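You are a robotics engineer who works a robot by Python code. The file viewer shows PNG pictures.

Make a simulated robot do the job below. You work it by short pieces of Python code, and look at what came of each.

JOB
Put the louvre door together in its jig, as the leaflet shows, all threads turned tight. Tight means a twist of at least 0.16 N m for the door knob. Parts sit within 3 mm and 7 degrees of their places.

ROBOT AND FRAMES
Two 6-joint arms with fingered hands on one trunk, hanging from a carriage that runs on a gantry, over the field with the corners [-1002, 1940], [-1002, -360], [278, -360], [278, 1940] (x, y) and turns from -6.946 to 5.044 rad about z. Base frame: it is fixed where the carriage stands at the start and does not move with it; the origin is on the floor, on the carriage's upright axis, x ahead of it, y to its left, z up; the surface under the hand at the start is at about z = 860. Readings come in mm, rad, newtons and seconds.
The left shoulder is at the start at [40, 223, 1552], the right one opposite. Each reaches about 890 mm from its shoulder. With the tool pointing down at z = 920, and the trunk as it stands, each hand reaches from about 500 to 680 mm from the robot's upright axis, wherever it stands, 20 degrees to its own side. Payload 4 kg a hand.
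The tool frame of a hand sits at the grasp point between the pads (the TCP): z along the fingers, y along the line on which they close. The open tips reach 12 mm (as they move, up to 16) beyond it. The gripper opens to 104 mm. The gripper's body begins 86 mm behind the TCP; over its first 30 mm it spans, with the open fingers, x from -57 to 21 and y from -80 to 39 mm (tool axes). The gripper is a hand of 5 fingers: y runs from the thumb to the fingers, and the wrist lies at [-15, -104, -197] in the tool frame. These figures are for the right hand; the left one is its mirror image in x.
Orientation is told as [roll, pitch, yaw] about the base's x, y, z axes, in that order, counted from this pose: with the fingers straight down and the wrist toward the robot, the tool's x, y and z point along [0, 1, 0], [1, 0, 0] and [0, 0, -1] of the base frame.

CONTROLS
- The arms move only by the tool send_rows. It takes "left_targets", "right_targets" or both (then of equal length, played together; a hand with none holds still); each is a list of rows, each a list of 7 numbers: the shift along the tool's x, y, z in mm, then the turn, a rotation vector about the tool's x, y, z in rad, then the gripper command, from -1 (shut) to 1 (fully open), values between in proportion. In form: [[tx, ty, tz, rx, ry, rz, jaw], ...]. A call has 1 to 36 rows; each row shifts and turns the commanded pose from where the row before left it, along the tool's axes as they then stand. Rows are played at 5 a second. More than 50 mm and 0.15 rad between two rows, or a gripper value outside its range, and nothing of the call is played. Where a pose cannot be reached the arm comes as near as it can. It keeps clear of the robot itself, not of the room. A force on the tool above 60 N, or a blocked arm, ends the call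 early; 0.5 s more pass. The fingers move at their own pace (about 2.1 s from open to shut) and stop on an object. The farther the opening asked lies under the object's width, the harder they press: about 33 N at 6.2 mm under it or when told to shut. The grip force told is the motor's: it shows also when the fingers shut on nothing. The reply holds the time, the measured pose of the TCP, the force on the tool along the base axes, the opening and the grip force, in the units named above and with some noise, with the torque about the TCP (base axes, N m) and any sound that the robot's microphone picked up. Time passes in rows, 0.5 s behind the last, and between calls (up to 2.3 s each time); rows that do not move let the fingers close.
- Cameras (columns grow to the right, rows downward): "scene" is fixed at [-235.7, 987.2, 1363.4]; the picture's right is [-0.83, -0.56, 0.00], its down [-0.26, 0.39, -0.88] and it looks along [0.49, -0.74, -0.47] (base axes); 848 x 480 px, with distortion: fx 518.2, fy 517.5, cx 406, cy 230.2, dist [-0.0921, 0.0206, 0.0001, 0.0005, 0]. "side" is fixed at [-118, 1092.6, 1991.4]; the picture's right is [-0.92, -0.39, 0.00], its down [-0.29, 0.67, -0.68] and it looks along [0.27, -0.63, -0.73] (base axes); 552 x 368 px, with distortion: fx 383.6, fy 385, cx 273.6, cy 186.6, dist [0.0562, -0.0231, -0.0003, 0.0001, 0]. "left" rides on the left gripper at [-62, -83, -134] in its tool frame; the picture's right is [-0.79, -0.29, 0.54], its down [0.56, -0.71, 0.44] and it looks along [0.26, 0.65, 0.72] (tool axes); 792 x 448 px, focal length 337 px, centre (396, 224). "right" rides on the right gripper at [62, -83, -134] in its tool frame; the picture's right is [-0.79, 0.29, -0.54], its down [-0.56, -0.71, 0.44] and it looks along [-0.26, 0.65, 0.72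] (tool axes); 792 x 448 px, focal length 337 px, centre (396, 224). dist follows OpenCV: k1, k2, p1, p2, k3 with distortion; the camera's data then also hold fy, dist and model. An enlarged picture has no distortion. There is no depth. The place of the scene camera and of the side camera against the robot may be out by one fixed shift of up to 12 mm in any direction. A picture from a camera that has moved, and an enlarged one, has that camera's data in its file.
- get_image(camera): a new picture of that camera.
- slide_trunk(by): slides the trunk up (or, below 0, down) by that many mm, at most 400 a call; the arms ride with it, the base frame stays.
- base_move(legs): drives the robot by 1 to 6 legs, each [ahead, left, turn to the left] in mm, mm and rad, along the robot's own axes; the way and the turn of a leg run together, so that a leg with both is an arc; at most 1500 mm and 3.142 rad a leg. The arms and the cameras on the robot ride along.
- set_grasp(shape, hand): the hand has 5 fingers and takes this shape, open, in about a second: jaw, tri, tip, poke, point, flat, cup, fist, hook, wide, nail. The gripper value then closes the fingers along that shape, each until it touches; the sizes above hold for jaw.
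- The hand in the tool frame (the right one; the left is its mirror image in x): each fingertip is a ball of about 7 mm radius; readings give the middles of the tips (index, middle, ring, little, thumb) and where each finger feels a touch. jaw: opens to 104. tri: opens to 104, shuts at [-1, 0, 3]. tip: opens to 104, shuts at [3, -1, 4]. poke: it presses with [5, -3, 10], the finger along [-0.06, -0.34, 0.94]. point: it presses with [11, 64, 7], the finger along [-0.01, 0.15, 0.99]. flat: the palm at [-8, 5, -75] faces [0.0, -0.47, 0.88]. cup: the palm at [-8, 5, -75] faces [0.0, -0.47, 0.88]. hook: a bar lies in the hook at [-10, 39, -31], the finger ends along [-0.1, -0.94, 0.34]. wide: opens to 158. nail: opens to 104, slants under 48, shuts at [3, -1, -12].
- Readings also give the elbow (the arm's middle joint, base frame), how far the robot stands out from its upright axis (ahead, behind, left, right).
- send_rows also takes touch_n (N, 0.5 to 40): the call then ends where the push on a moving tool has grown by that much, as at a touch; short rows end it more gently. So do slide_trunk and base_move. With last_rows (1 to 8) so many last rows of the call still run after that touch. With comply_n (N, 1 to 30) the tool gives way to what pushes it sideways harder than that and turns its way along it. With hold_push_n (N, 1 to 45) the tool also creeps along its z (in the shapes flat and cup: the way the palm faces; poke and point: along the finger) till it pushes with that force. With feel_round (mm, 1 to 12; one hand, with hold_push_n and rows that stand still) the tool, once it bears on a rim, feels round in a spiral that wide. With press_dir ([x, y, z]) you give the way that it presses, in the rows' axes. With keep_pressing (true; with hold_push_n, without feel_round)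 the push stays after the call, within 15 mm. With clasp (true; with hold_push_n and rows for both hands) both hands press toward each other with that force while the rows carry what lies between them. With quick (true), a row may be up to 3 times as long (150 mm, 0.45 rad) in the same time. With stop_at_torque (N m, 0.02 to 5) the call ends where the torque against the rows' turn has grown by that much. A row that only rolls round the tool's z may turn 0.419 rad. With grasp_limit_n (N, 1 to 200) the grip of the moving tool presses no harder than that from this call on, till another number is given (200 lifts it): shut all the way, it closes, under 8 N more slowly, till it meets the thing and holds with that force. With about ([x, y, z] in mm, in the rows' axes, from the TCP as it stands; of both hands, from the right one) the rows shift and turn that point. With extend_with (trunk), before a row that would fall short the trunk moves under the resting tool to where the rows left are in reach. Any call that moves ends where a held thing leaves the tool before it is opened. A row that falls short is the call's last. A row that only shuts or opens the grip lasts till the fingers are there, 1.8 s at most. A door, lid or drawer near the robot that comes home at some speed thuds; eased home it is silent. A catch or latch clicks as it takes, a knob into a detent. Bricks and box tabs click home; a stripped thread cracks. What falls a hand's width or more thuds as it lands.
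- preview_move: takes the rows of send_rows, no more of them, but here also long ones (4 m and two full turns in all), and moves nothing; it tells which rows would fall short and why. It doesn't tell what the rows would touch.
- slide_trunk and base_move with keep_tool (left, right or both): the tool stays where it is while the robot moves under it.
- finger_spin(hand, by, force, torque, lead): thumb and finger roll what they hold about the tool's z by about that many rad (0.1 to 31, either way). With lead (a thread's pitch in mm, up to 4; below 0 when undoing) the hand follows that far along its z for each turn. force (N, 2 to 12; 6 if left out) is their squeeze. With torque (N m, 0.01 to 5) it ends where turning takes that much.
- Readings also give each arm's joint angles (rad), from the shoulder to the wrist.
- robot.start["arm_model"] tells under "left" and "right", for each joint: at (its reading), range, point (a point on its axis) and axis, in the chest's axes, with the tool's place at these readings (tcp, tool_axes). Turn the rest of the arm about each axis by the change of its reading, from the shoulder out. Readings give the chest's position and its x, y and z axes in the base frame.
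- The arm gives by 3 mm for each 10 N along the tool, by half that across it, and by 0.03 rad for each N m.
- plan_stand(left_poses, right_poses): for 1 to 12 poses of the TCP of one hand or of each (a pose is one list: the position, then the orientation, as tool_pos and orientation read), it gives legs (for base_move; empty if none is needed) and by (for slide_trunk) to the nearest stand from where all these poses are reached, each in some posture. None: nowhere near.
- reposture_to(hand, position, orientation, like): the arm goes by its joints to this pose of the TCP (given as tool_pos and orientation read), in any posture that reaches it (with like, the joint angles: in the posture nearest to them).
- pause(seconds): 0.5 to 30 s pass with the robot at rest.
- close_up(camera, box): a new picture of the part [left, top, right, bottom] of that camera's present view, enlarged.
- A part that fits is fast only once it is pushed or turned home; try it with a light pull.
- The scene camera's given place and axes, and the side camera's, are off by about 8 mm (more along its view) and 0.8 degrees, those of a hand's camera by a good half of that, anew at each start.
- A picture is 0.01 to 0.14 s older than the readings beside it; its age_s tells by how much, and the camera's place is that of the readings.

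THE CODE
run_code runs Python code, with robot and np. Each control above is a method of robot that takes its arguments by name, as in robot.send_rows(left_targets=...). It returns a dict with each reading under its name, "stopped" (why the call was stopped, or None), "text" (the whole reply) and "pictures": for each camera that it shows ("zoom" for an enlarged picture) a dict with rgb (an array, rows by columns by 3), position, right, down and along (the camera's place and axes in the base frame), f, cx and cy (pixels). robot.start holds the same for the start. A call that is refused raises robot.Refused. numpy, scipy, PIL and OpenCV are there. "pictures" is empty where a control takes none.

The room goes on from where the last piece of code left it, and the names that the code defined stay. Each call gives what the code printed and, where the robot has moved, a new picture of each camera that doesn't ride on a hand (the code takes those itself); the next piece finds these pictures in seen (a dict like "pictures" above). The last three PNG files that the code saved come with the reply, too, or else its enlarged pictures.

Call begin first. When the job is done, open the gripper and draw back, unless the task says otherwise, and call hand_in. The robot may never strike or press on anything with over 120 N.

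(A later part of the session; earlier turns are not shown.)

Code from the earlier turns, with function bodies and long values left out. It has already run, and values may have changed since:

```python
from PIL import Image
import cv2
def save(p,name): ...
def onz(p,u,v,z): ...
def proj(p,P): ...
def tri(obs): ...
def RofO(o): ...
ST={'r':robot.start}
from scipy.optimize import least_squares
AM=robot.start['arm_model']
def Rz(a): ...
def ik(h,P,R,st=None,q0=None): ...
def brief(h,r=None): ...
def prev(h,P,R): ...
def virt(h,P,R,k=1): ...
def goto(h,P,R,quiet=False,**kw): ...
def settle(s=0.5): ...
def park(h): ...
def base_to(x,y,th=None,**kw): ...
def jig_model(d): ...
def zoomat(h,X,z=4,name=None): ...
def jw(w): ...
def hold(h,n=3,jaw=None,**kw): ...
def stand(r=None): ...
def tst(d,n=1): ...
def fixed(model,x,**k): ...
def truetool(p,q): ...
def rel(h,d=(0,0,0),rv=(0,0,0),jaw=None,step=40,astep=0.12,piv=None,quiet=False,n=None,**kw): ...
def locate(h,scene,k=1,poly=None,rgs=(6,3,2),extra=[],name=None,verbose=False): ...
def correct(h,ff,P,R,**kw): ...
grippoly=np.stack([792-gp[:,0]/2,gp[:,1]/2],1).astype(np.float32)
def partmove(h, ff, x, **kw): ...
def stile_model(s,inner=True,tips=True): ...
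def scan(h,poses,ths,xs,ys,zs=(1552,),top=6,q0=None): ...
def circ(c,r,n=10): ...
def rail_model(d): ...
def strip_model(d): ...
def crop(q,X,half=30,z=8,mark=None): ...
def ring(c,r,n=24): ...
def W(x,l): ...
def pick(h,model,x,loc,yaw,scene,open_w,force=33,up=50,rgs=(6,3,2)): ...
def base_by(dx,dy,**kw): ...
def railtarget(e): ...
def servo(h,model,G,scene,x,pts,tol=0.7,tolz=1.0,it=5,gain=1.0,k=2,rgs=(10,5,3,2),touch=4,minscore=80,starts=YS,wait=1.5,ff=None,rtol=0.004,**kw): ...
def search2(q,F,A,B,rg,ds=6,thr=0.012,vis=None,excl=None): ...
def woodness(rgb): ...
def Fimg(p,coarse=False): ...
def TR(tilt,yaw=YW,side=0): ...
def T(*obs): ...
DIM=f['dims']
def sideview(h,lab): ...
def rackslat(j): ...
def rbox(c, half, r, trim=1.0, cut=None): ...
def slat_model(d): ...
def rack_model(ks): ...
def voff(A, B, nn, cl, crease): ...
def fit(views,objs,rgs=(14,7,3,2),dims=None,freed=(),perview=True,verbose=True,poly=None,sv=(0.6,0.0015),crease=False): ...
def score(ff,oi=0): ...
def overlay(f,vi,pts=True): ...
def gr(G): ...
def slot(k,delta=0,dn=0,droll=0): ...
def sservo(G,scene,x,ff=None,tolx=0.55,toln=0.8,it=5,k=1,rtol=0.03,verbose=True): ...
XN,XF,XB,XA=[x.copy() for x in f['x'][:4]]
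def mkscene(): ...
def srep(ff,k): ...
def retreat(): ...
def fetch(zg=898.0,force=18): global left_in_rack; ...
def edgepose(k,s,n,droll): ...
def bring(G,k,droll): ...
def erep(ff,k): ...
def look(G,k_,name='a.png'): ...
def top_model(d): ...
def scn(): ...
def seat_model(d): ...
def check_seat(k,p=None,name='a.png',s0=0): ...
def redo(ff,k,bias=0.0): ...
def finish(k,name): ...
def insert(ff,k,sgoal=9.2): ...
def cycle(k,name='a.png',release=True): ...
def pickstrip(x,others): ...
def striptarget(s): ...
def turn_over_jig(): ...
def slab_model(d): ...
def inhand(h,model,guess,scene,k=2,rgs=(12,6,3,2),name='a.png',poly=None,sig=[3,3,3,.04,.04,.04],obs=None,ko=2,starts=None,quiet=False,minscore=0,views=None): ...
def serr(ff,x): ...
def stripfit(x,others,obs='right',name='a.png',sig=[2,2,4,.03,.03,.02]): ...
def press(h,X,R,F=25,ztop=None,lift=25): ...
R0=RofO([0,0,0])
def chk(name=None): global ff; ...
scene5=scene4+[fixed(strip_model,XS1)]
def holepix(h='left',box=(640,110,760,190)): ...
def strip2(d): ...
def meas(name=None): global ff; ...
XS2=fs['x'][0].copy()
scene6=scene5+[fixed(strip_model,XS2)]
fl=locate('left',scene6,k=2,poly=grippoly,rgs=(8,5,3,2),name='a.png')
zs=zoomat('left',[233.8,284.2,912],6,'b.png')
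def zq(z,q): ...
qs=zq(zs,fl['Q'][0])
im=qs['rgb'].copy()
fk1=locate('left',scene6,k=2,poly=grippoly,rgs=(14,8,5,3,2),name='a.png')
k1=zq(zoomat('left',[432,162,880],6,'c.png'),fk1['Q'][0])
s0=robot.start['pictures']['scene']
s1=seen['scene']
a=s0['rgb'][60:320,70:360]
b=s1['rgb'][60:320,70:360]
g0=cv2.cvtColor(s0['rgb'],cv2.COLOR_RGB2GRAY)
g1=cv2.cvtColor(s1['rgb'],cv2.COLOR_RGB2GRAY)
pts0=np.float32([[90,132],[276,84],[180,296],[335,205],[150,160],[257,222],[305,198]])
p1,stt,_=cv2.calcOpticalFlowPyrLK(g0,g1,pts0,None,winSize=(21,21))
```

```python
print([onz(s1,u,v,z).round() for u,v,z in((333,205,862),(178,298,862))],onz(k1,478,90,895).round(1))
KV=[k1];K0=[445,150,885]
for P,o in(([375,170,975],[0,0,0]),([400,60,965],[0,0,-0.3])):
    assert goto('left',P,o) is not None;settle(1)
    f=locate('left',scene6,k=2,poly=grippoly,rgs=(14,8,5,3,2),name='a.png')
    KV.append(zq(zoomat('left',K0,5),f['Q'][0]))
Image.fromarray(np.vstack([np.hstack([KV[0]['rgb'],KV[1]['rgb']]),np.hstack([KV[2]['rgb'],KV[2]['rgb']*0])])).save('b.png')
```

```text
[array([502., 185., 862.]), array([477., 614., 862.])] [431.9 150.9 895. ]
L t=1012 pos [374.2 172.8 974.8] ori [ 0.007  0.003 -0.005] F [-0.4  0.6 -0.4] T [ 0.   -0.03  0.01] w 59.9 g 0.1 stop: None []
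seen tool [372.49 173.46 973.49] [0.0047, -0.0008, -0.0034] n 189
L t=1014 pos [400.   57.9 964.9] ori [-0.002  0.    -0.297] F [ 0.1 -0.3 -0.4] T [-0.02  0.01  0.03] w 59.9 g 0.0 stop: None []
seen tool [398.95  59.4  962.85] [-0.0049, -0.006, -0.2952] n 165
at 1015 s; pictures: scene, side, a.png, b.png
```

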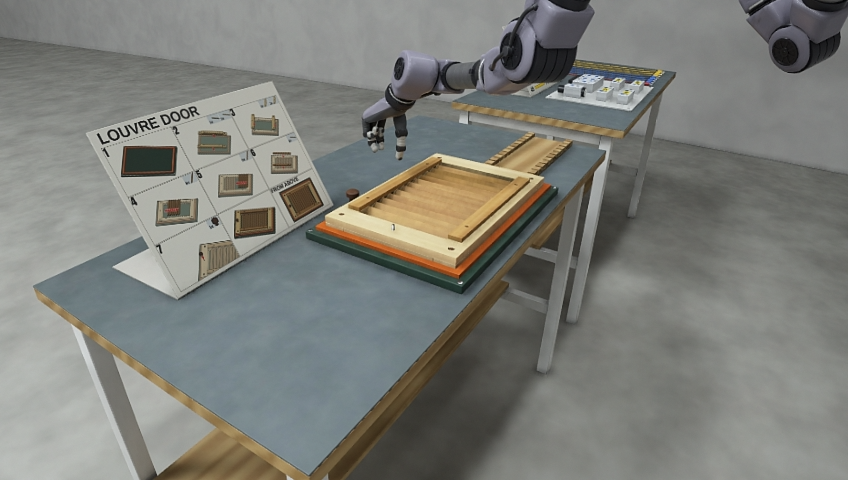

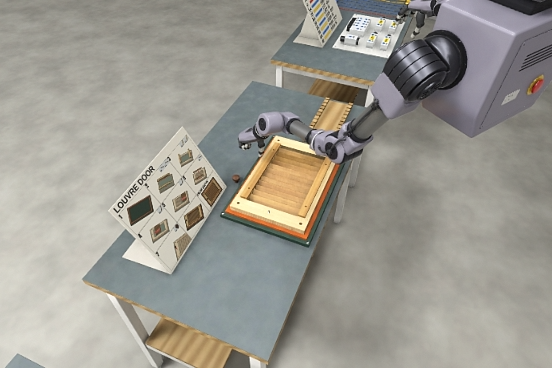

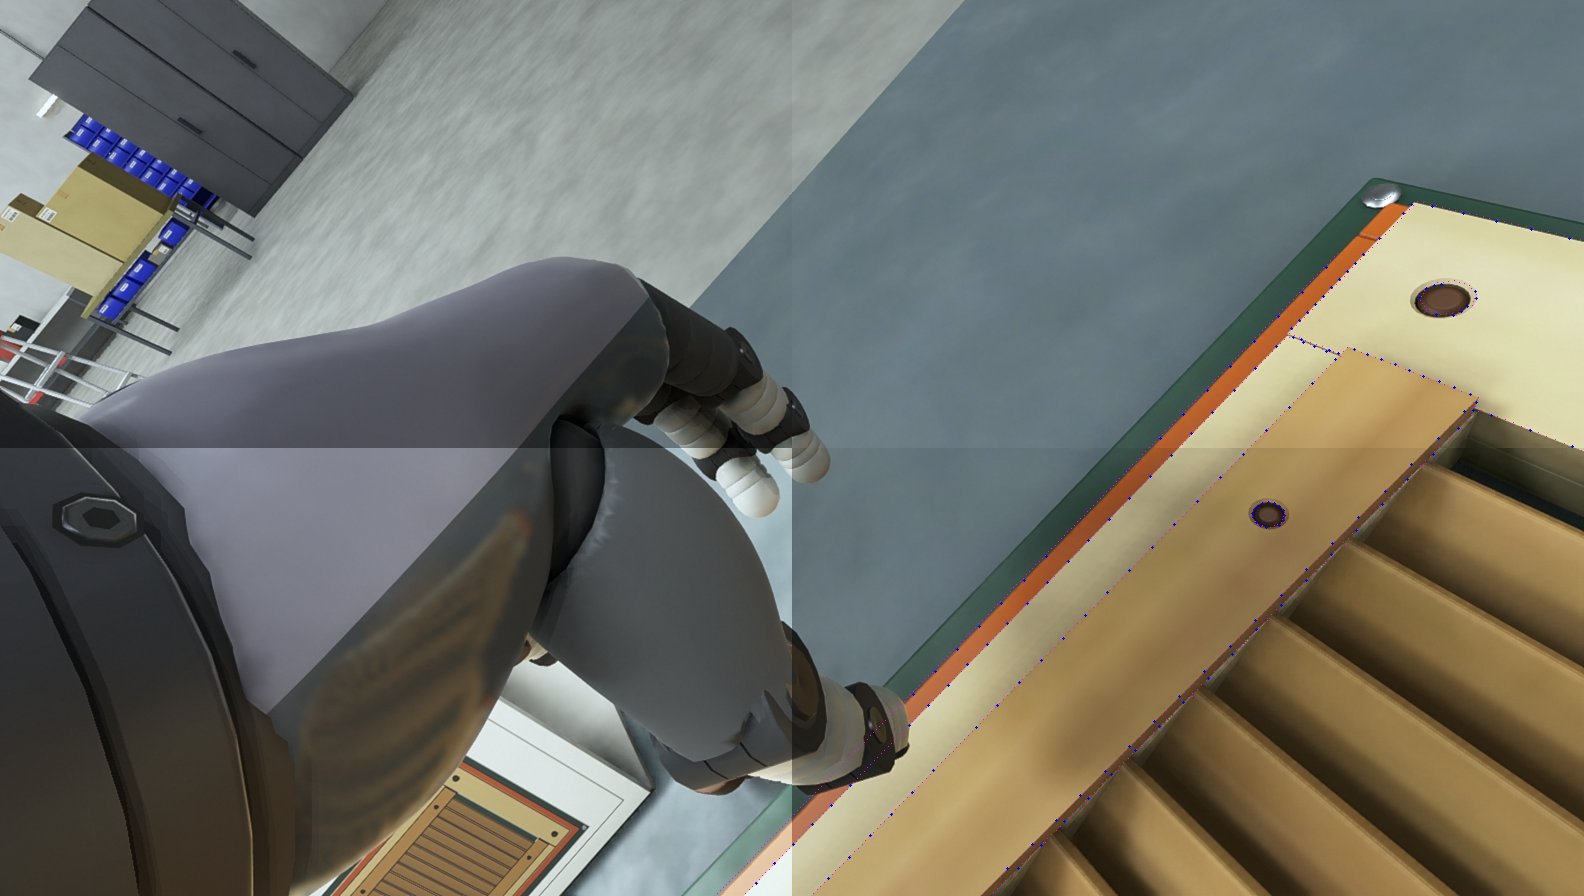

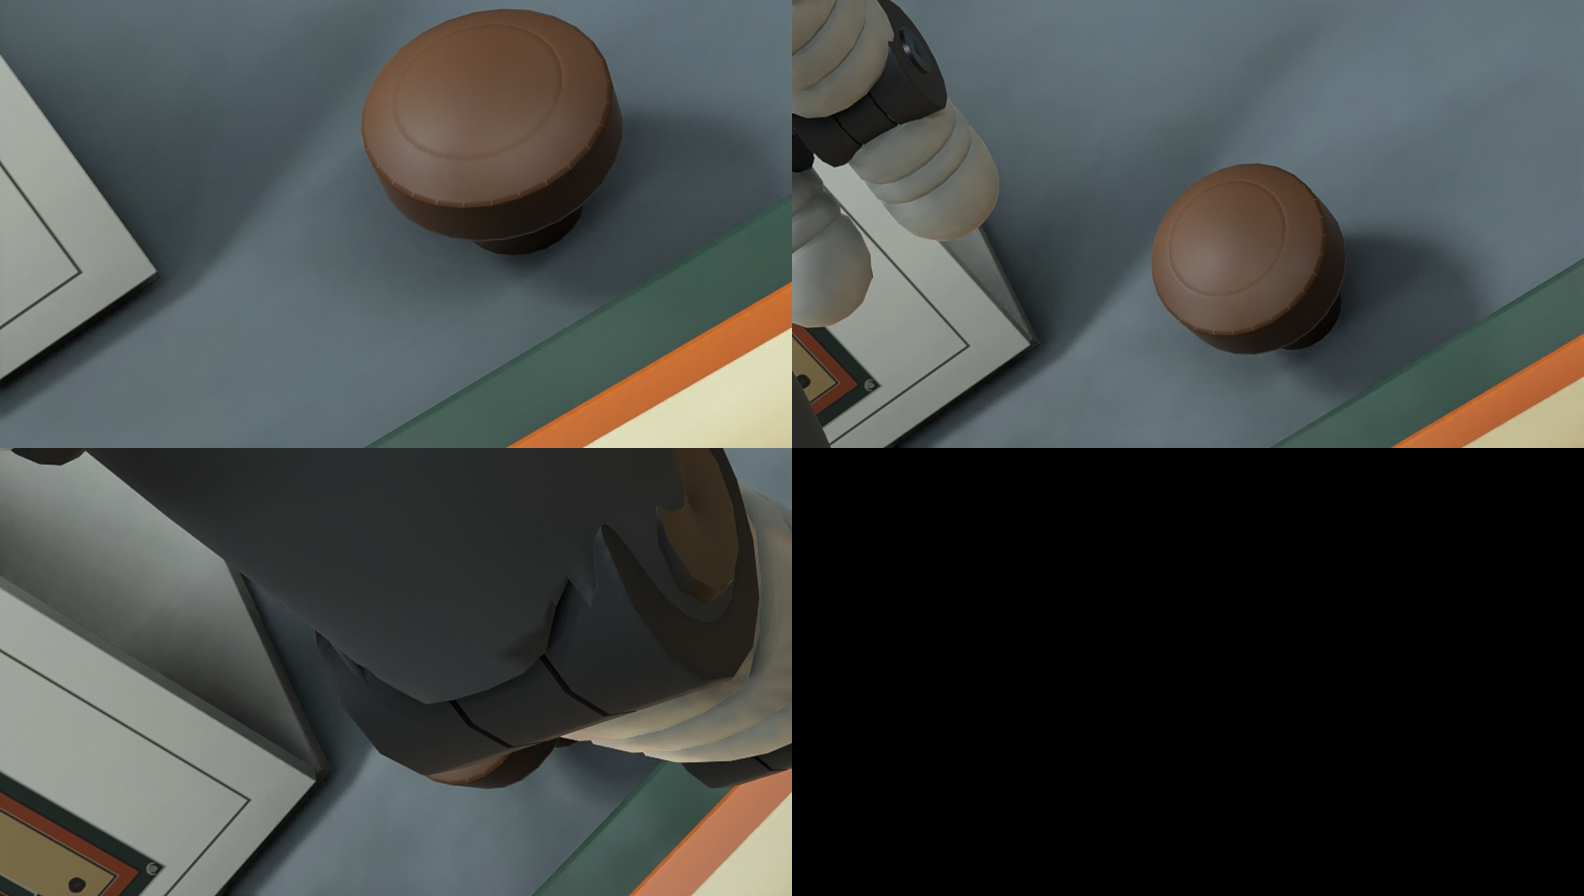

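```python
def kmask(q,X):
    im=cv2.GaussianBlur(q['rgb'],(3,3),0).astype(float);m=((im[...,0]-im[...,2])>0.12*im.sum(2)/3)&((im[...,0]-im[...,1])>0.13*im[...,0])
    m=cv2.morphologyEx(m.astype(np.uint8),cv2.MORPH_OPEN,np.ones((3,3)));m=cv2.morphologyEx(m,cv2.MORPH_CLOSE,np.ones((5,5)))
    n,lab=cv2.connectedComponents(m);u,v=proj(q,X)[0];return lab==lab[int(v),int(u)]
TH=np.linspace(0,2*np.pi,72,endpoint=False);DIRS=np.stack([np.cos(TH),np.sin(TH)])
def kpts(y):
    x,y_,rh,z1,z2,rs=y;return np.vstack([ring([x,y_,z1],rh,48),ring([x,y_,z2],rh,48),ring([x,y_,860],rs,48)])
SUP=[]
for q in KV[:2]:
    m=kmask(q,[432,151,890]);vv,uu=np.nonzero(m);SUP.append((np.stack([uu,vv],1)@DIRS).max(0)+0.5)
res=lambda y:np.concatenate([(proj(q,kpts(y))@DIRS).max(0)-s for q,s in zip(KV[:2],SUP)])
s=least_squares(res,[433,151,15,890,880,8],loss='soft_l1');print(s.x.round(2),np.abs(s.fun).mean())
KP=s.x;ims=[]
for q in KV[:2]:
    im=q['rgb'].copy()
    for u,v in proj(q,kpts(KP)): cv2.circle(im,(int(round(u)),int(round(v))),1,(255,0,255),-1)
    ims.append(im)
Image.fromarray(np.hstack(ims)).save('a.png')
print(tri([(KV[0],478,90),(KV[1],435,238)]))
z=robot.close_up(camera='scene',box=[310,165,400,216])['pictures']['zoom'];save(z,'b.png')
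```

```text
[435.17 150.31  14.8  886.65 878.01   7.35] 0.48354588426187106
(array([434.829, 150.074, 890.569]), array([0.002, 0.002]))
at 1015 s; pictures: a.png, b.png
```

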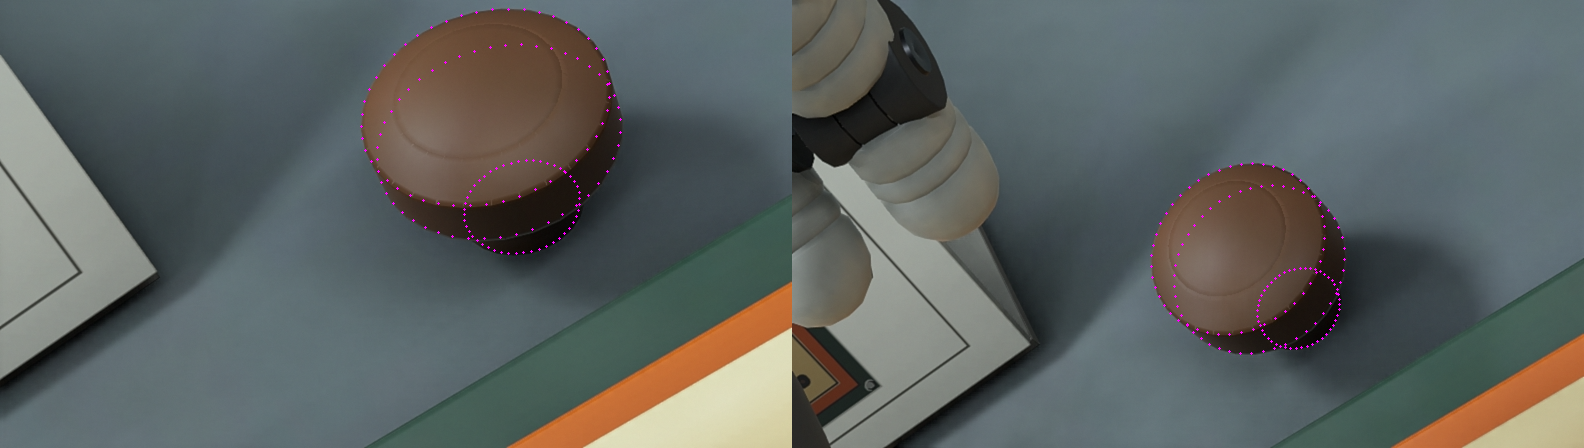

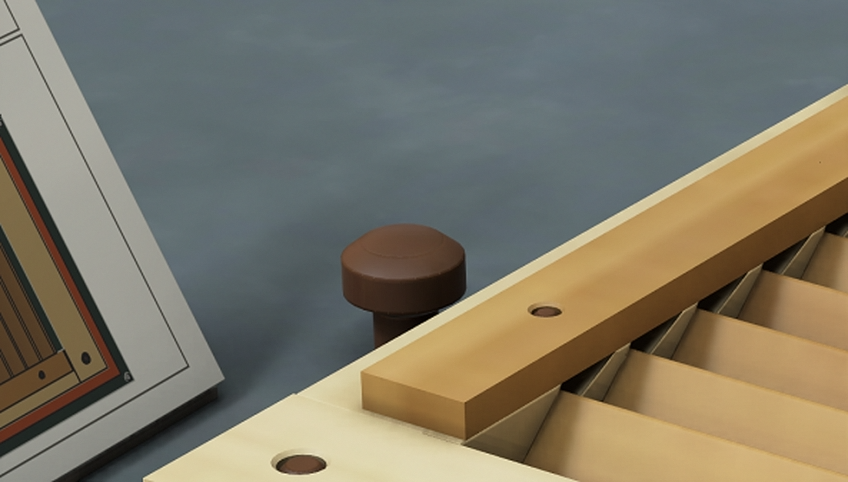

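```python
STUD=np.array([233.5,283.9,918.2])
print(np.array(AM['left']['range']))
def yawrange(P,st,y0):
    out=[]
    q0,e,m=ik('left',P,RofO([0,0,y0]),st)
    if e>0.1: return None
    for sg in(1,-1):
        q=q0;y=y0
        while abs(y-y0)<3:
            q2,e,m=ik('left',P,RofO([0,0,y+sg*0.1]),st,q)
            if e>0.1 or m<0.05 or np.abs(q2-q).max()>0.45: break
            q=q2;y+=sg*0.1
        out.append(round(y-st[3],1))
    return out
for rx in(380,450,520):
    for ry in(200,300,400,480):
        d=Rz(-0.6)@[rx,ry,0];st=[STUD[0]-d[0],STUD[1]-d[1],1552,-0.6]
        print(rx,ry,np.round(st[:2]),yawrange([*STUD[:2],938],st,-0.6))
for st in[(-270,129),(-220,110),(-180,100),(-150,110)]:
    print(st,[np.round(ik('left',[435,150,z],RofO([0,0,-1.35]),[*st,1552,-0.6])[1:],2).tolist() for z in(884,960)])
```

```text
[[-1.152  2.967]
 [-0.401  2.566]
 [ 0.     0.   ]
 [ 0.035  2.513]
 [-2.862  2.862]
 [-2.007  2.007]
 [-3.002  3.002]]
380 200 [-193.  333.] [0.9, -2.6]
380 300 [-250.  251.] [2.9, -2.6]
380 400 [-306.  168.] [3.0, -2.7]
380 480 [-351.  102.] [3.0, -1.7]
450 200 [-251.  373.] [2.6, -2.7]
450 300 [-307.  290.] [2.8, -2.3]
450 400 [-364.  208.] [2.6, -1.6]
450 480 [-409.  142.] [2.3, -1.1]
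520 200 [-309.  412.] [1.8, -1.7]
520 300 [-365.  330.] [1.9, -1.4]
520 400 [-422.  247.] [1.9, -1.0]
520 480 [-467.  181.] [1.7, -0.6]
(-270, 129) [[43.06, 0.31], [1.73, 0.31]]
(-220, 110) [[9.98, 0.32], [0.0, 0.81]]
(-180, 100) [[0.0, 0.76], [0.0, 0.83]]
(-150, 110) [[0.0, 0.74], [0.0, 0.81]]
at 1015 s; pictures: none, as the robot has not moved
```

```python
goto('left',[330,80,985],R0,jaw=-1)
base_to(-230,30,-0.6);brief('left')
for y in(-112,290):
    t=prev('left',[356,y,955],R0).split('\n')[0];print(t)
    if 'every row' in t:
        press('left',[357,y,907.2],R0,25,lift=36)
goto('left',[330,60,985],R0,jaw=jw(46))
```

```text
L t=1016 pos [331.6  81.5 985.1] ori [ 0.004 -0.001  0.   ] F [ 0.1  1.  -1.1] T [ 0.03 -0.04  0.  ] w 36.1 g 0.1 stop: None []
stand [-230.4   29.3 1552.3   -0.6] None
L t=1018 pos [370.3 -19.7 984.5] ori [ 0.002 -0.001 -0.005] F [-0.4 -0.1  0.1] T [ 0.05  0.03 -0.02] w 0.1 g 19.5 stop: None []
every row is in reach
touch z 918.4 
L t=1028 pos [ 356.8 -113.   918. ] ori [-0.002 -0.003  0.   ] F [ 0.  -0.2  2.3] T [ 0.   -0.01 -0.02] w 0.1 g 19.8 stop: stopped in row 17 (left hand): the force on the tool changed by as much as was asked; the commanded pose now lies on the row's line, as far along as the tool got []
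 sound None 
L t=1029 pos [ 356.7 -111.4  919.3] ori [-0.004 -0.005  0.   ] F [ 0.09 -0.31  2.09] T [-0.05  0.01  0.02] w 0.1 g 20.1 stop: None []
every row is in reach
touch z 917.9 
L t=1045 pos [360.3 290.5 918.9] ori [-0.006 -0.004 -0.004] F [-1.2 -0.4  3.1] T [-0.08 -0.02 -0.01] w 0.1 g 19.9 stop: stopped in row 17 (left hand): the force on the tool changed by as much as was asked; the commanded pose now lies on the row's line, as far along as the tool got []
 sound None 
L t=1045 pos [358.6 290.3 919.2] ori [-0.002 -0.001  0.004] F [ 0.27 -0.3   2.92] T [-0.04 -0.05  0.  ] w 0.1 g 19.8 stop: None []
L t=1049 pos [331.4  58.5 984.7] ori [ 0.003 -0.001 -0.004] F [ 0.8  0.5 -1. ] T [-0.02 -0.05  0.01] w 43.8 g 0.0 stop: None []
at 1049 s; pictures: scene, side
```

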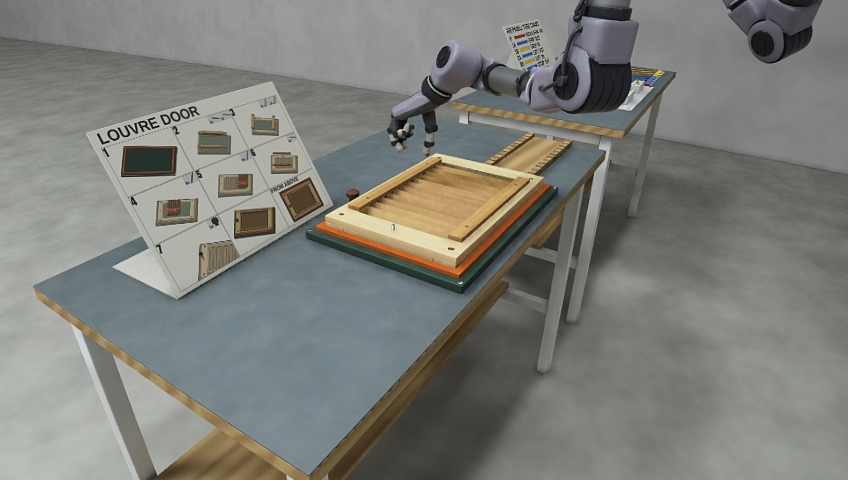

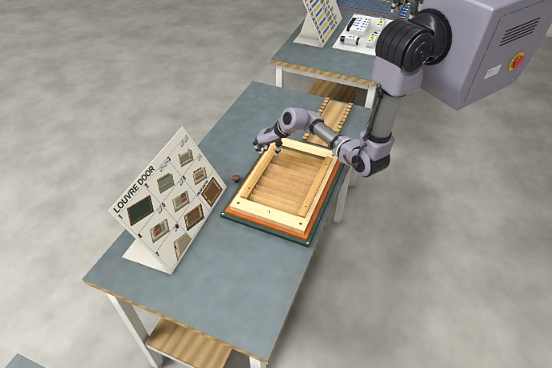

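```python
base_to(-180,100,-0.6);brief('left')
Rk=RofO([0,0,-1.35])
assert goto('left',[400,130,985],Rk,astep=0.1) is not None
T=[]
for w in(26,22,30,26):
    hold('left',2,jaw=jw(w));t=np.array(ST['r']['left_fingertips'])[[0,1,4]];T.append(t);print(w,ST['r']['left_width'],t.tolist())
hold('left',2,jaw=jw(42));print(ST['r']['left_fingertips'])
KC=np.array([1.0,-1.5,4.0])
Pk=np.array([KP[0],KP[1],882.3])-Rk@KC;print(Pk)
assert goto('left',Pk+[0,0,45],Rk,step=15,touch_n=3) is not None;settle(1)
fl=locate('left',scene6,k=2,poly=grippoly,rgs=(14,8,5,3,2))
im=overlay(fl,0)
for u,v in proj(fl['Q'][0],kpts(KP)): cv2.circle(im,(int(round(u)),int(round(v))),1,(0,255,255),-1)
Image.fromarray(im).save('a.png')
```

```text
stand [-179.7   99.4 1553.    -0.6] None
L t=1050 pos [380.5 126.8 984.5] ori [-0.001 -0.001 -0.006] F [0.3 0.1 0.2] T [-0.01  0.01  0.01] w 43.8 g 0.1 stop: None []
L t=1054 pos [400.3 131.4 983.6] ori [ 0.006 -0.002 -1.348] F [1.2 0.2 0. ] T [-0.02 -0.02  0.04] w 43.8 g 0.1 stop: None []
26 23.3 [[-7.0, 20.2, 4.0], [10.0, 19.5, 3.6], [-0.4, -21.1, 2.4]]
22 21.2 [[-6.2, 17.7, 3.7], [10.2, 19.7, 4.1], [0.0, -19.7, 3.1]]
30 26.7 [[-7.0, 22.6, 3.8], [10.1, 22.1, 3.4], [-0.2, -23.6, 3.1]]
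26 24.2 [[-7.5, 19.7, 3.6], [10.2, 20.0, 4.0], [-0.8, -21.2, 2.8]]
[[-7.6, 28.1, 4.0], [10.2, 27.6, 3.7], [25.8, -7.2, -55.0], [42.2, -10.2, -62.0], [-0.2, -29.2, 4.2]]
[434.521 148.626 886.3  ]
L t=1061 pos [436.2 148.7 932.3] ori [-0.01   0.002 -1.353] F [0.6 0.1 0.2] T [ 0.01 -0.01 -0.02] w 38.8 g 0.1 stop: None []
seen tool [435.26 150.33 930.72] [-0.0089, 0.0007, -1.352] n 237
at 1062 s; pictures: scene, side, a.png
```

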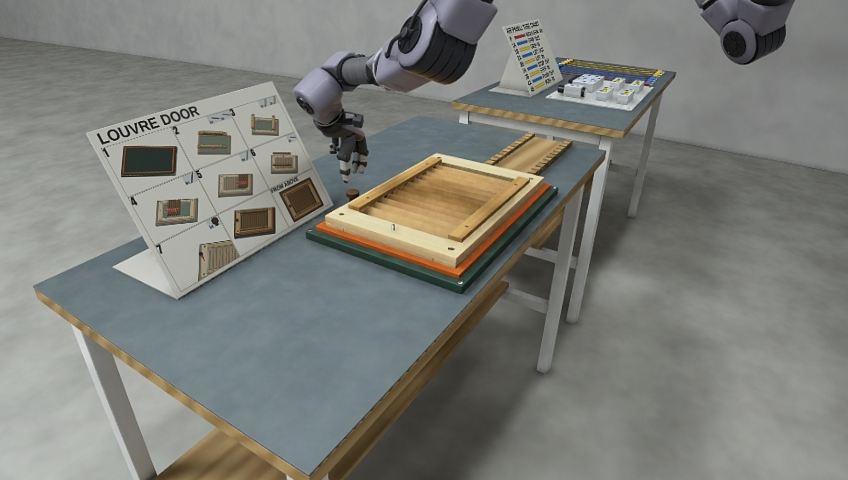

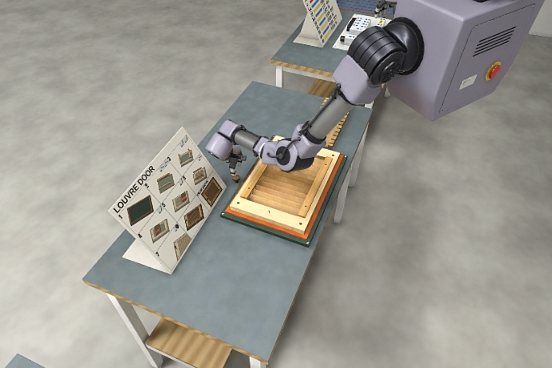

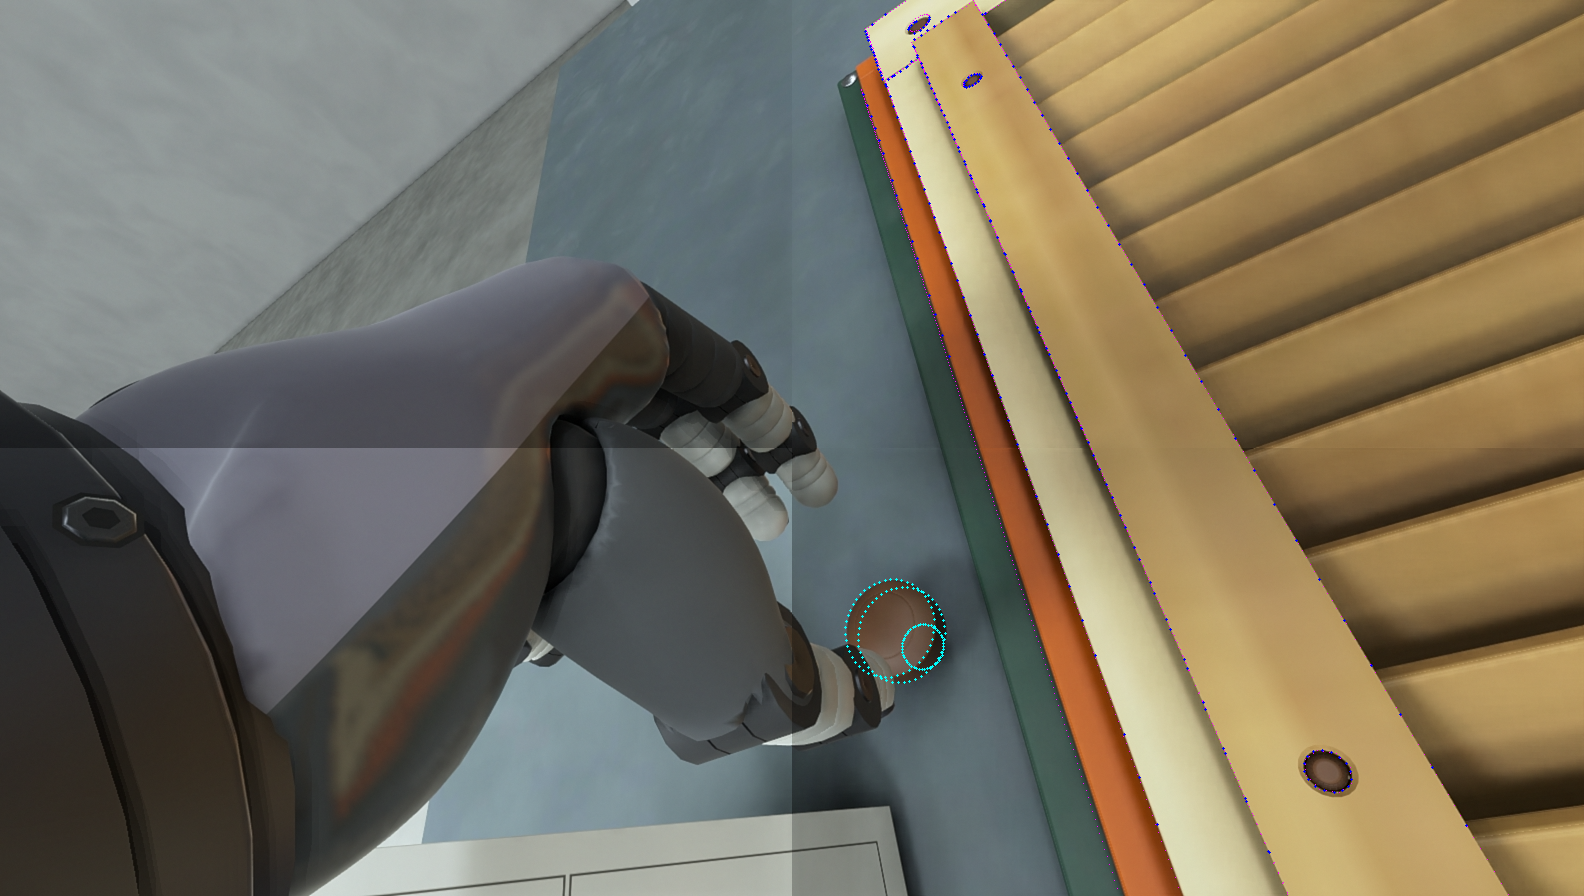

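```python
KC=np.array([1.0,0.8,1.9])
Pk=np.array([KP[0],KP[1],882.3])-Rk@KC;print(Pk)
r=correct('left',fl,Pk+[0,0,22],Rk,step=6,touch_n=2);settle(.5)
fl=locate('left',scene6,k=1,poly=grippoly,rgs=(8,5,3,2))
r=correct('left',fl,Pk,Rk,step=2,touch_n=2);settle(1)
fl=locate('left',scene6,k=2,poly=grippoly,rgs=(8,5,3,2))
Pt,Rt=fl['tool'];print((Rt.T@(np.array([KP[0],KP[1],882.3])-Pt)).round(1))
im=overlay(fl,0,False)
for u,v in proj(fl['Q'][0],kpts(KP)): cv2.circle(im,(int(round(u)),int(round(v))),0,(0,255,255),-1)
Image.fromarray(im[350:800,550:1050]).resize((1000,900)).save('a.png')
save(robot.close_up(camera='scene',box=[300,140,420,208])['pictures']['zoom'],'b.png')
```

```text
[434.017 150.87  884.2  ]
L t=1064 pos [434.8 149.7 907.6] ori [ 0.001  0.006 -1.352] F [ 0.3 -0.6 -0.5] T [ 0.    0.02 -0.01] w 38.8 g 0.1 stop: None []
seen tool [434.33 151.28 906.26] [0.0, 0.003, -1.3514] n 191
L t=1067 pos [433.  149.5 885.7] ori [ 0.003  0.    -1.353] F [-0.2  0.6 -0.6] T [ 0.    0.01 -0.02] w 38.8 g 0.0 stop: None []
seen tool [434.13 151.14 884.17] [0.0046, -0.0028, -1.3517] n 128
[0.8 1.  1.9]
at 1068 s; pictures: scene, side, a.png, b.png
```

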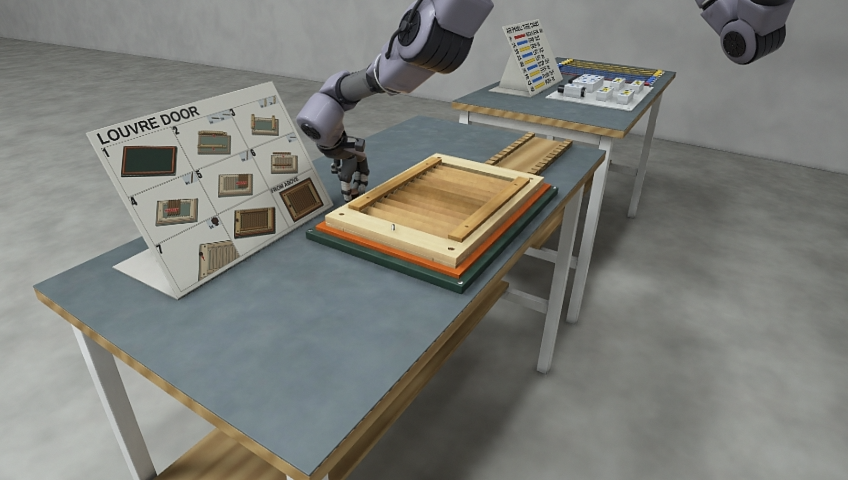

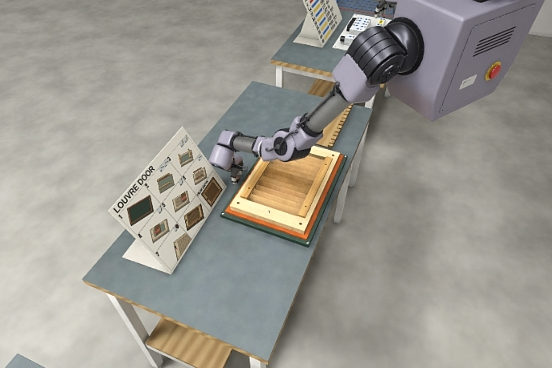

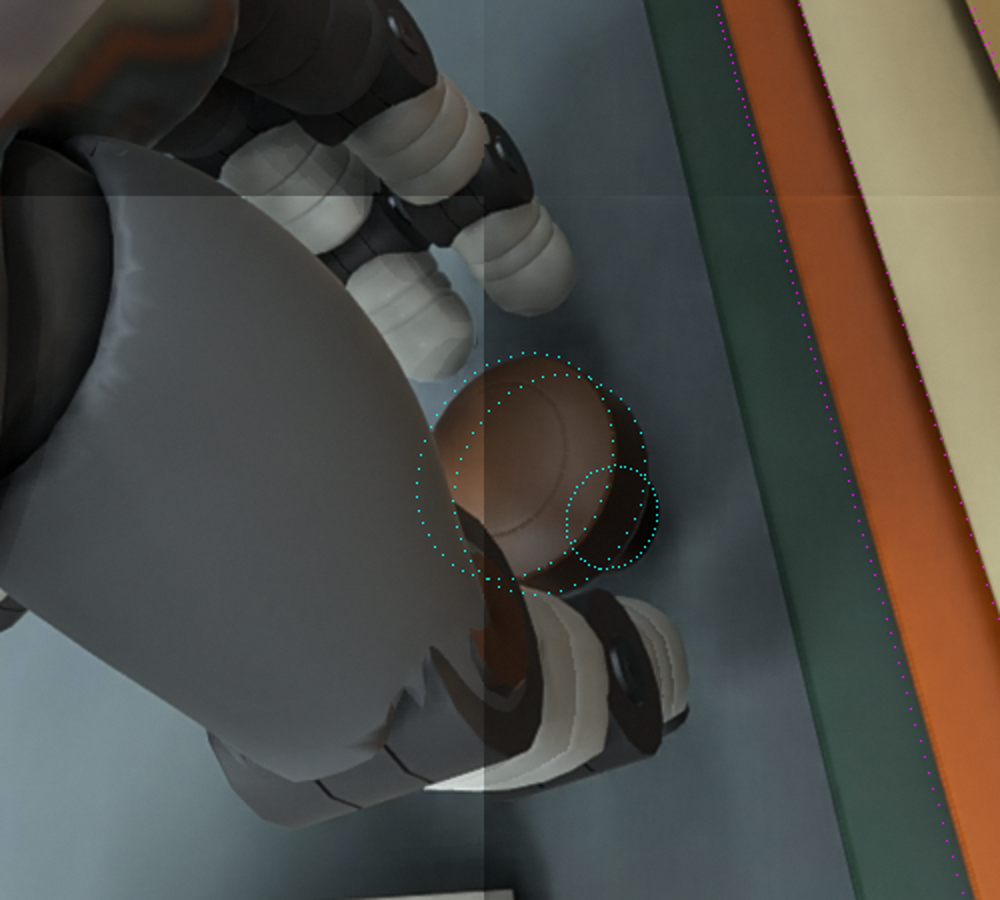

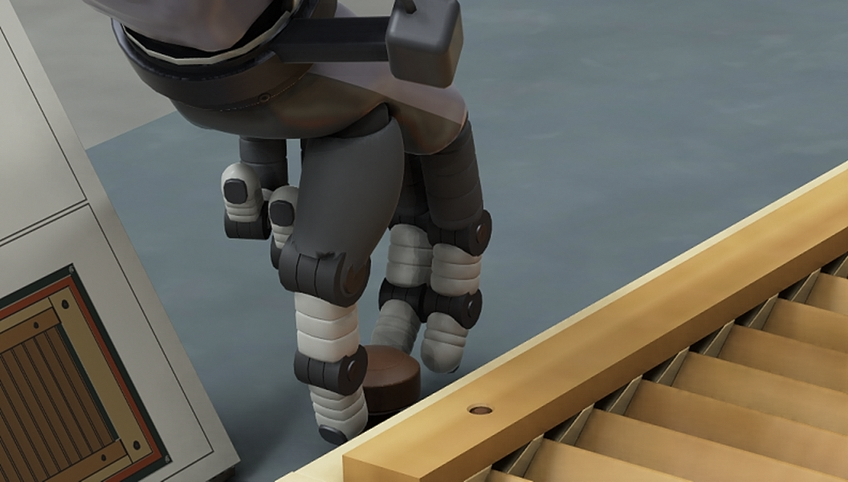

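```python
hold('left',2,jaw=jw(34));
hold('left',4,jaw=-1,grasp_limit_n=4);brief('left');print(ST['r'].get('left_touch'))
hold('left',4,jaw=-1,grasp_limit_n=12);brief('left');print(ST['r'].get('left_touch'),ST['r']['left_fingertips'])
q=zq(zoomat('left',[KP[0],KP[1],880],4),fl['Q'][0]);im=q['rgb'].copy()
for u,v in proj(q,kpts(KP)): cv2.circle(im,(int(round(u)),int(round(v))),0,(0,255,255),-1)
im1=im
rel('left',[0,0,24],step=3);settle(1);brief('left');print(ST['r'].get('left_touch'))
z=zoomat('left',[KP[0],KP[1],904],4)
Image.fromarray(np.hstack([im1,z['rgb']])).save('a.png')
rel('left',[0,0,46],step=6);settle(1)
save(robot.close_up(camera='scene',box=[300,120,420,188])['pictures']['zoom'],'b.png')
```

```text
L t=1071 pos [433.3 149.5 885.9] ori [ 0.003  0.    -1.353] F [ 0.18 -0.02  0.09] T [-0.02  0.02  0.03] w 26.1 g 2.5 stop: None []
[[-4.7, 13.3, 2.5], [9.2, 15.2, 4.3], None, None, [1.0, -13.4, 2.2]]
L t=1072 pos [433.3 149.5 885.9] ori [ 0.003  0.    -1.353] F [-0.03  0.11 -0.29] T [0.02 0.01 0.  ] w 24.8 g 8.5 stop: None []
[[-3.5, 13.7, 4.0], [9.3, 16.0, 4.3], None, None, [1.2, -14.0, 2.3]] [[-6.4, 19.1, 4.3], [9.6, 19.6, 4.8], [26.0, -4.5, -65.4], [42.8, -7.1, -69.9], [0.1, -17.9, 3.3]]
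L t=1074 pos [434.2 149.7 909.9] ori [ 0.004  0.    -1.353] F [ 0.5  0.  -1.1] T [-0.01  0.01 -0.01] w 23.6 g 8.4 stop: None []
L t=1074 pos [434.  149.7 909.7] ori [ 0.003  0.    -1.353] F [-0.18 -0.33 -0.11] T [ 0.04 -0.02  0.01] w 23.5 g 8.5 stop: None []
[[-3.2, 12.3, 3.6], [9.5, 14.4, 4.1], None, None, [1.1, -13.8, 2.7]]
L t=1076 pos [432.9 149.7 955.1] ori [ 0.004  0.002 -1.353] F [-0.2  0.6 -0.6] T [-0.01 -0.03  0.04] w 24.1 g 8.2 stop: None []
at 1078 s; pictures: scene, side, a.png, b.png
```

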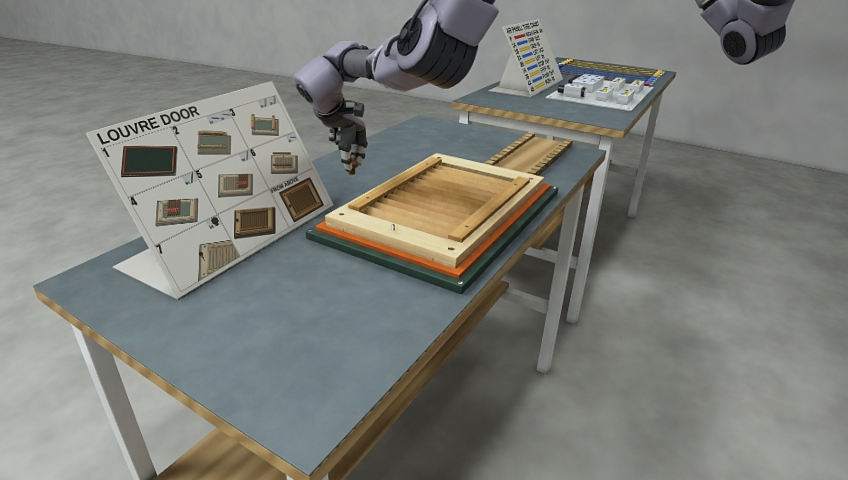

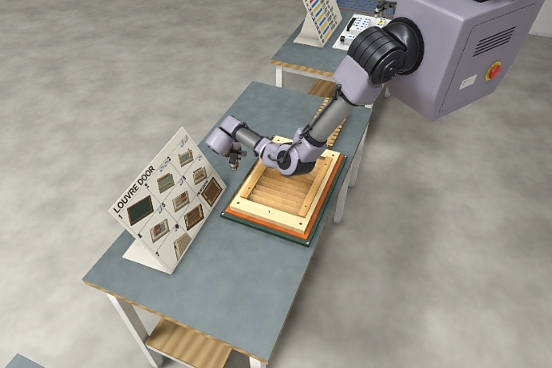

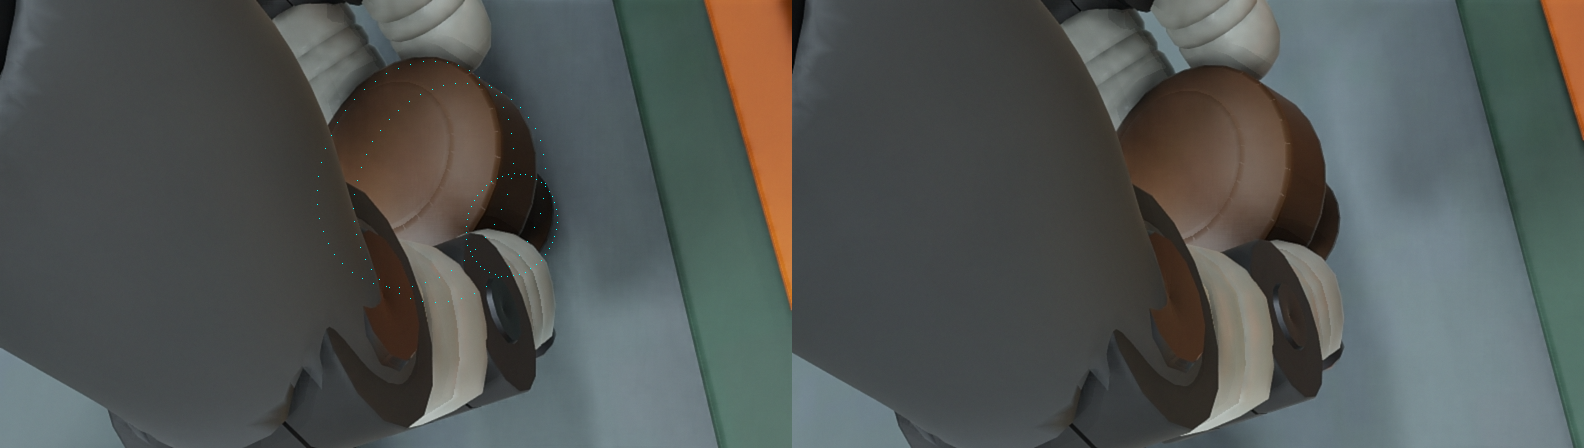

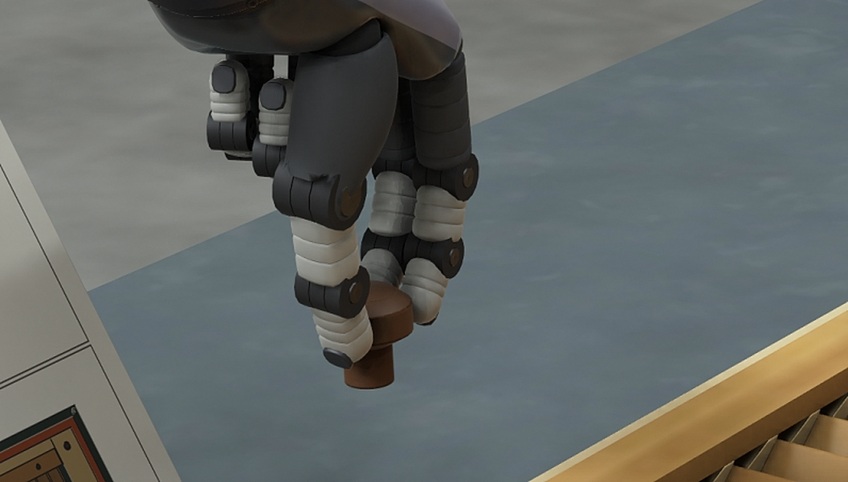

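```python
r=goto('left',[333,163,968],Rk,step=15)
r=base_to(-280,220,-0.6);brief('left');assert not r['stopped']
for y in(0.3,0.6,0.9,1.2):
    print(y,prev('left',[233,284,960],RofO([0,0,y])).split('\n')[0])
for y in(-2.0,-2.4,-2.8):
    print(y,prev('left',[233,284,960],RofO([0,0,y])).split('\n')[0])
for P,o in [([30,-80,1020],[0.5,-0.2,0.3]),([60,-60,1000],[0.5,-0.3,0.2]),([0,-100,1000],[0.4,-0.4,0.1]),([30,-120,980],[0.5,-0.5,0.2])]:
    v=virt('right',np.array(P,float),RofO(o));print(P,o,proj(v,STUD).round().tolist(),v['position'].round(),np.round(ik('right',P,RofO(o))[1:],2),prev('right',P,RofO(o)).split('\n')[0][:150])
```

```text
L t=1079 pos [333.9 163.2 969. ] ori [ 0.004  0.    -1.353] F [ 1.  -0.3  0.5] T [ 0.03  0.02 -0.01] w 24.1 g 8.5 stop: None []
stand [-279.7  218.7 1552.7   -0.6] None
L t=1081 pos [233.7 282.5 968.5] ori [ 0.003  0.    -1.353] F [0.5 0.2 0.1] T [ 0.   -0.02  0.  ] w 24.1 g 8.8 stop: None []
0.3 every row is in reach
0.6 every row is in reach
0.9 every row is in reach
1.2 every row is in reach
-2.0 every row is in reach
-2.4 every row is in reach
-2.8 every row is in reach
[30, -80, 1020] [0.5, -0.2, 0.3] [[254.0, 130.0]] [ -72. -123. 1146.] [0.   0.36] every row is in reach
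[60, -60, 1000] [0.5, -0.3, 0.2] [[210.0, 148.0]] [ -57.  -95. 1114.] [0.   0.32] every row is in reach
[0, -100, 1000] [0.4, -0.4, 0.1] [[169.0, 126.0]] [-133. -110. 1102.] [0.   0.48] every row is in reach
[30, -120, 980] [0.5, -0.5, 0.2] [[192.0, 157.0]] [-107. -159. 1068.] [0.   0.53] every row is in reach
at 1081 s; pictures: scene, side
```

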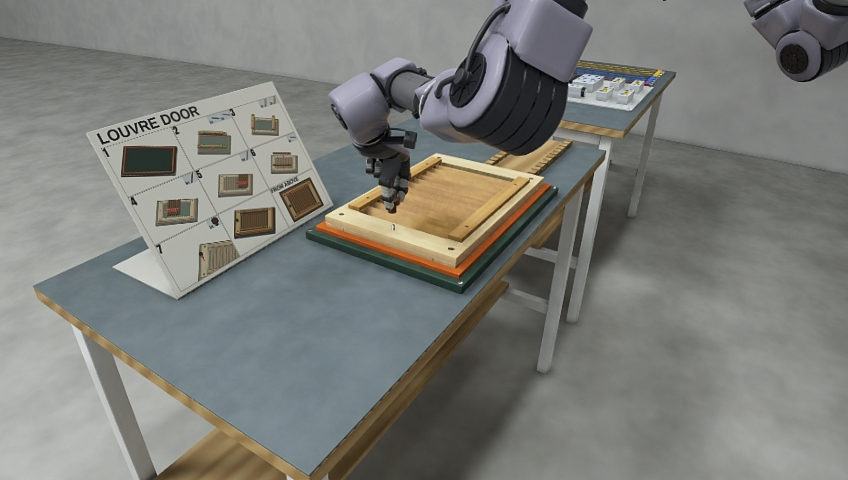

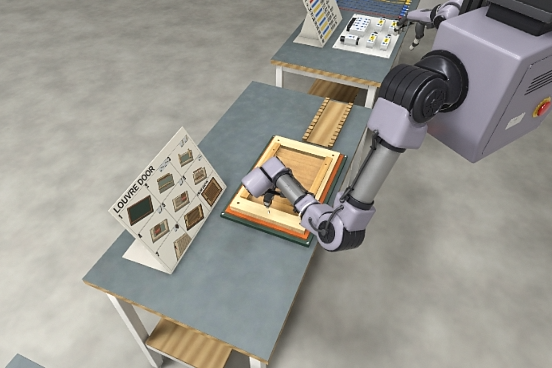

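```python
r=goto('left',[233.5,283,965],RofO([0,0,0.9]),astep=0.1)
r=goto('right',[60,-50,1000],[0.5,-0.3,0.2])
r=goto('left',[234.5,282,951],RofO([0,0,0.9]),step=3,touch_n=2);settle(1)
def sideview(q,C,w=30,z0=900,z1=965,s=12):
    d=np.array(C)-q['position'];d[2]=0;d/=np.linalg.norm(d);e=np.array([d[1],-d[0],0])
    a=(np.arange(2*w*s)-w*s)/s;z=z1-np.arange((z1-z0)*s)/s;A,Z=np.meshgrid(a,z)
    P=np.array([C[0],C[1],0])+A.ravel()[:,None]*e+Z.ravel()[:,None]*np.array([0,0,1.])
    uv=proj(q,P).reshape(*A.shape,2).astype(np.float32)
    return cv2.remap(q['rgb'],uv[...,0],uv[...,1],cv2.INTER_CUBIC),e
def ticks(im,w=30,z0=900,z1=965,s=12):
    im=im.copy()
    for a in range(-w+5,w,5): cv2.line(im,(int((a+w)*s),im.shape[0]-(40 if a==0 else 15)),(int((a+w)*s),im.shape[0]),(255,0,0),1)
    for z in range(z0+5,z1,5): cv2.line(im,(0,int((z1-z)*s)),(15,int((z1-z)*s)),(255,0,0),1);cv2.putText(im,str(z),(18,int((z1-z)*s)+4),0,0.45,(255,0,0),1)
    for v in range(0,im.shape[0],8): im[v:v+2,w*s]=(0,255,255)
    return im
def scenezoom(X,z=6):
    uv=proj(robot.start['pictures']['scene'],X)[0];w,hh=848/z,480/z
    p=dict(robot.close_up(camera='scene',box=[int(uv[0]-w/2),int(uv[1]-hh/2),int(uv[0]-w/2)+int(w),int(uv[1]-hh/2)+int(hh)])['pictures']['zoom']);p['cam']='scenez';return p
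fr=locate('right',scene6,k=2,poly=grippoly,rgs=(14,8,5,3,2));Image.fromarray(overlay(fr,0)).save('b.png')
qr=zq(zoomat('right',STUD+[0,0,10],6),fr['Q'][0]);qsn=scenezoom(STUD+[0,0,12])
save(qsn,'c.png')
(i1,e1),(i2,e2)=sideview(qr,STUD),sideview(qsn,STUD);print(e1,e2)
Image.fromarray(np.hstack([ticks(i1),ticks(i2)])).save('a.png')
```

```text
L t=1086 pos [233.9 281.7 965.2] ori [0.001 0.002 0.899] F [ 0.2  0.4 -0.6] T [0.04 0.03 0.01] w 24.2 g 8.1 stop: None []
R t=1090 pos [ 62.7 -49.1 999.3] ori [ 0.501 -0.299  0.201] F [-0.3  0.2  0.1] T [-0.02 -0.01  0.03] w 64.5 g 0.1 stop: None []
L t=1091 pos [235.6 282.6 950.1] ori [-0.003  0.002  0.898] F [ 0.   0.7 -0.6] T [-0.01  0.03  0.03] w 23.7 g 8.7 stop: None []
seen tool [  61.22  -49.88 1000.23] [0.5021, -0.2982, 0.1976] n 658
[ 0.78  -0.626  0.   ] [-0.832 -0.555  0.   ]
at 1092 s; pictures: scene, side, b.png, c.png, a.png
```

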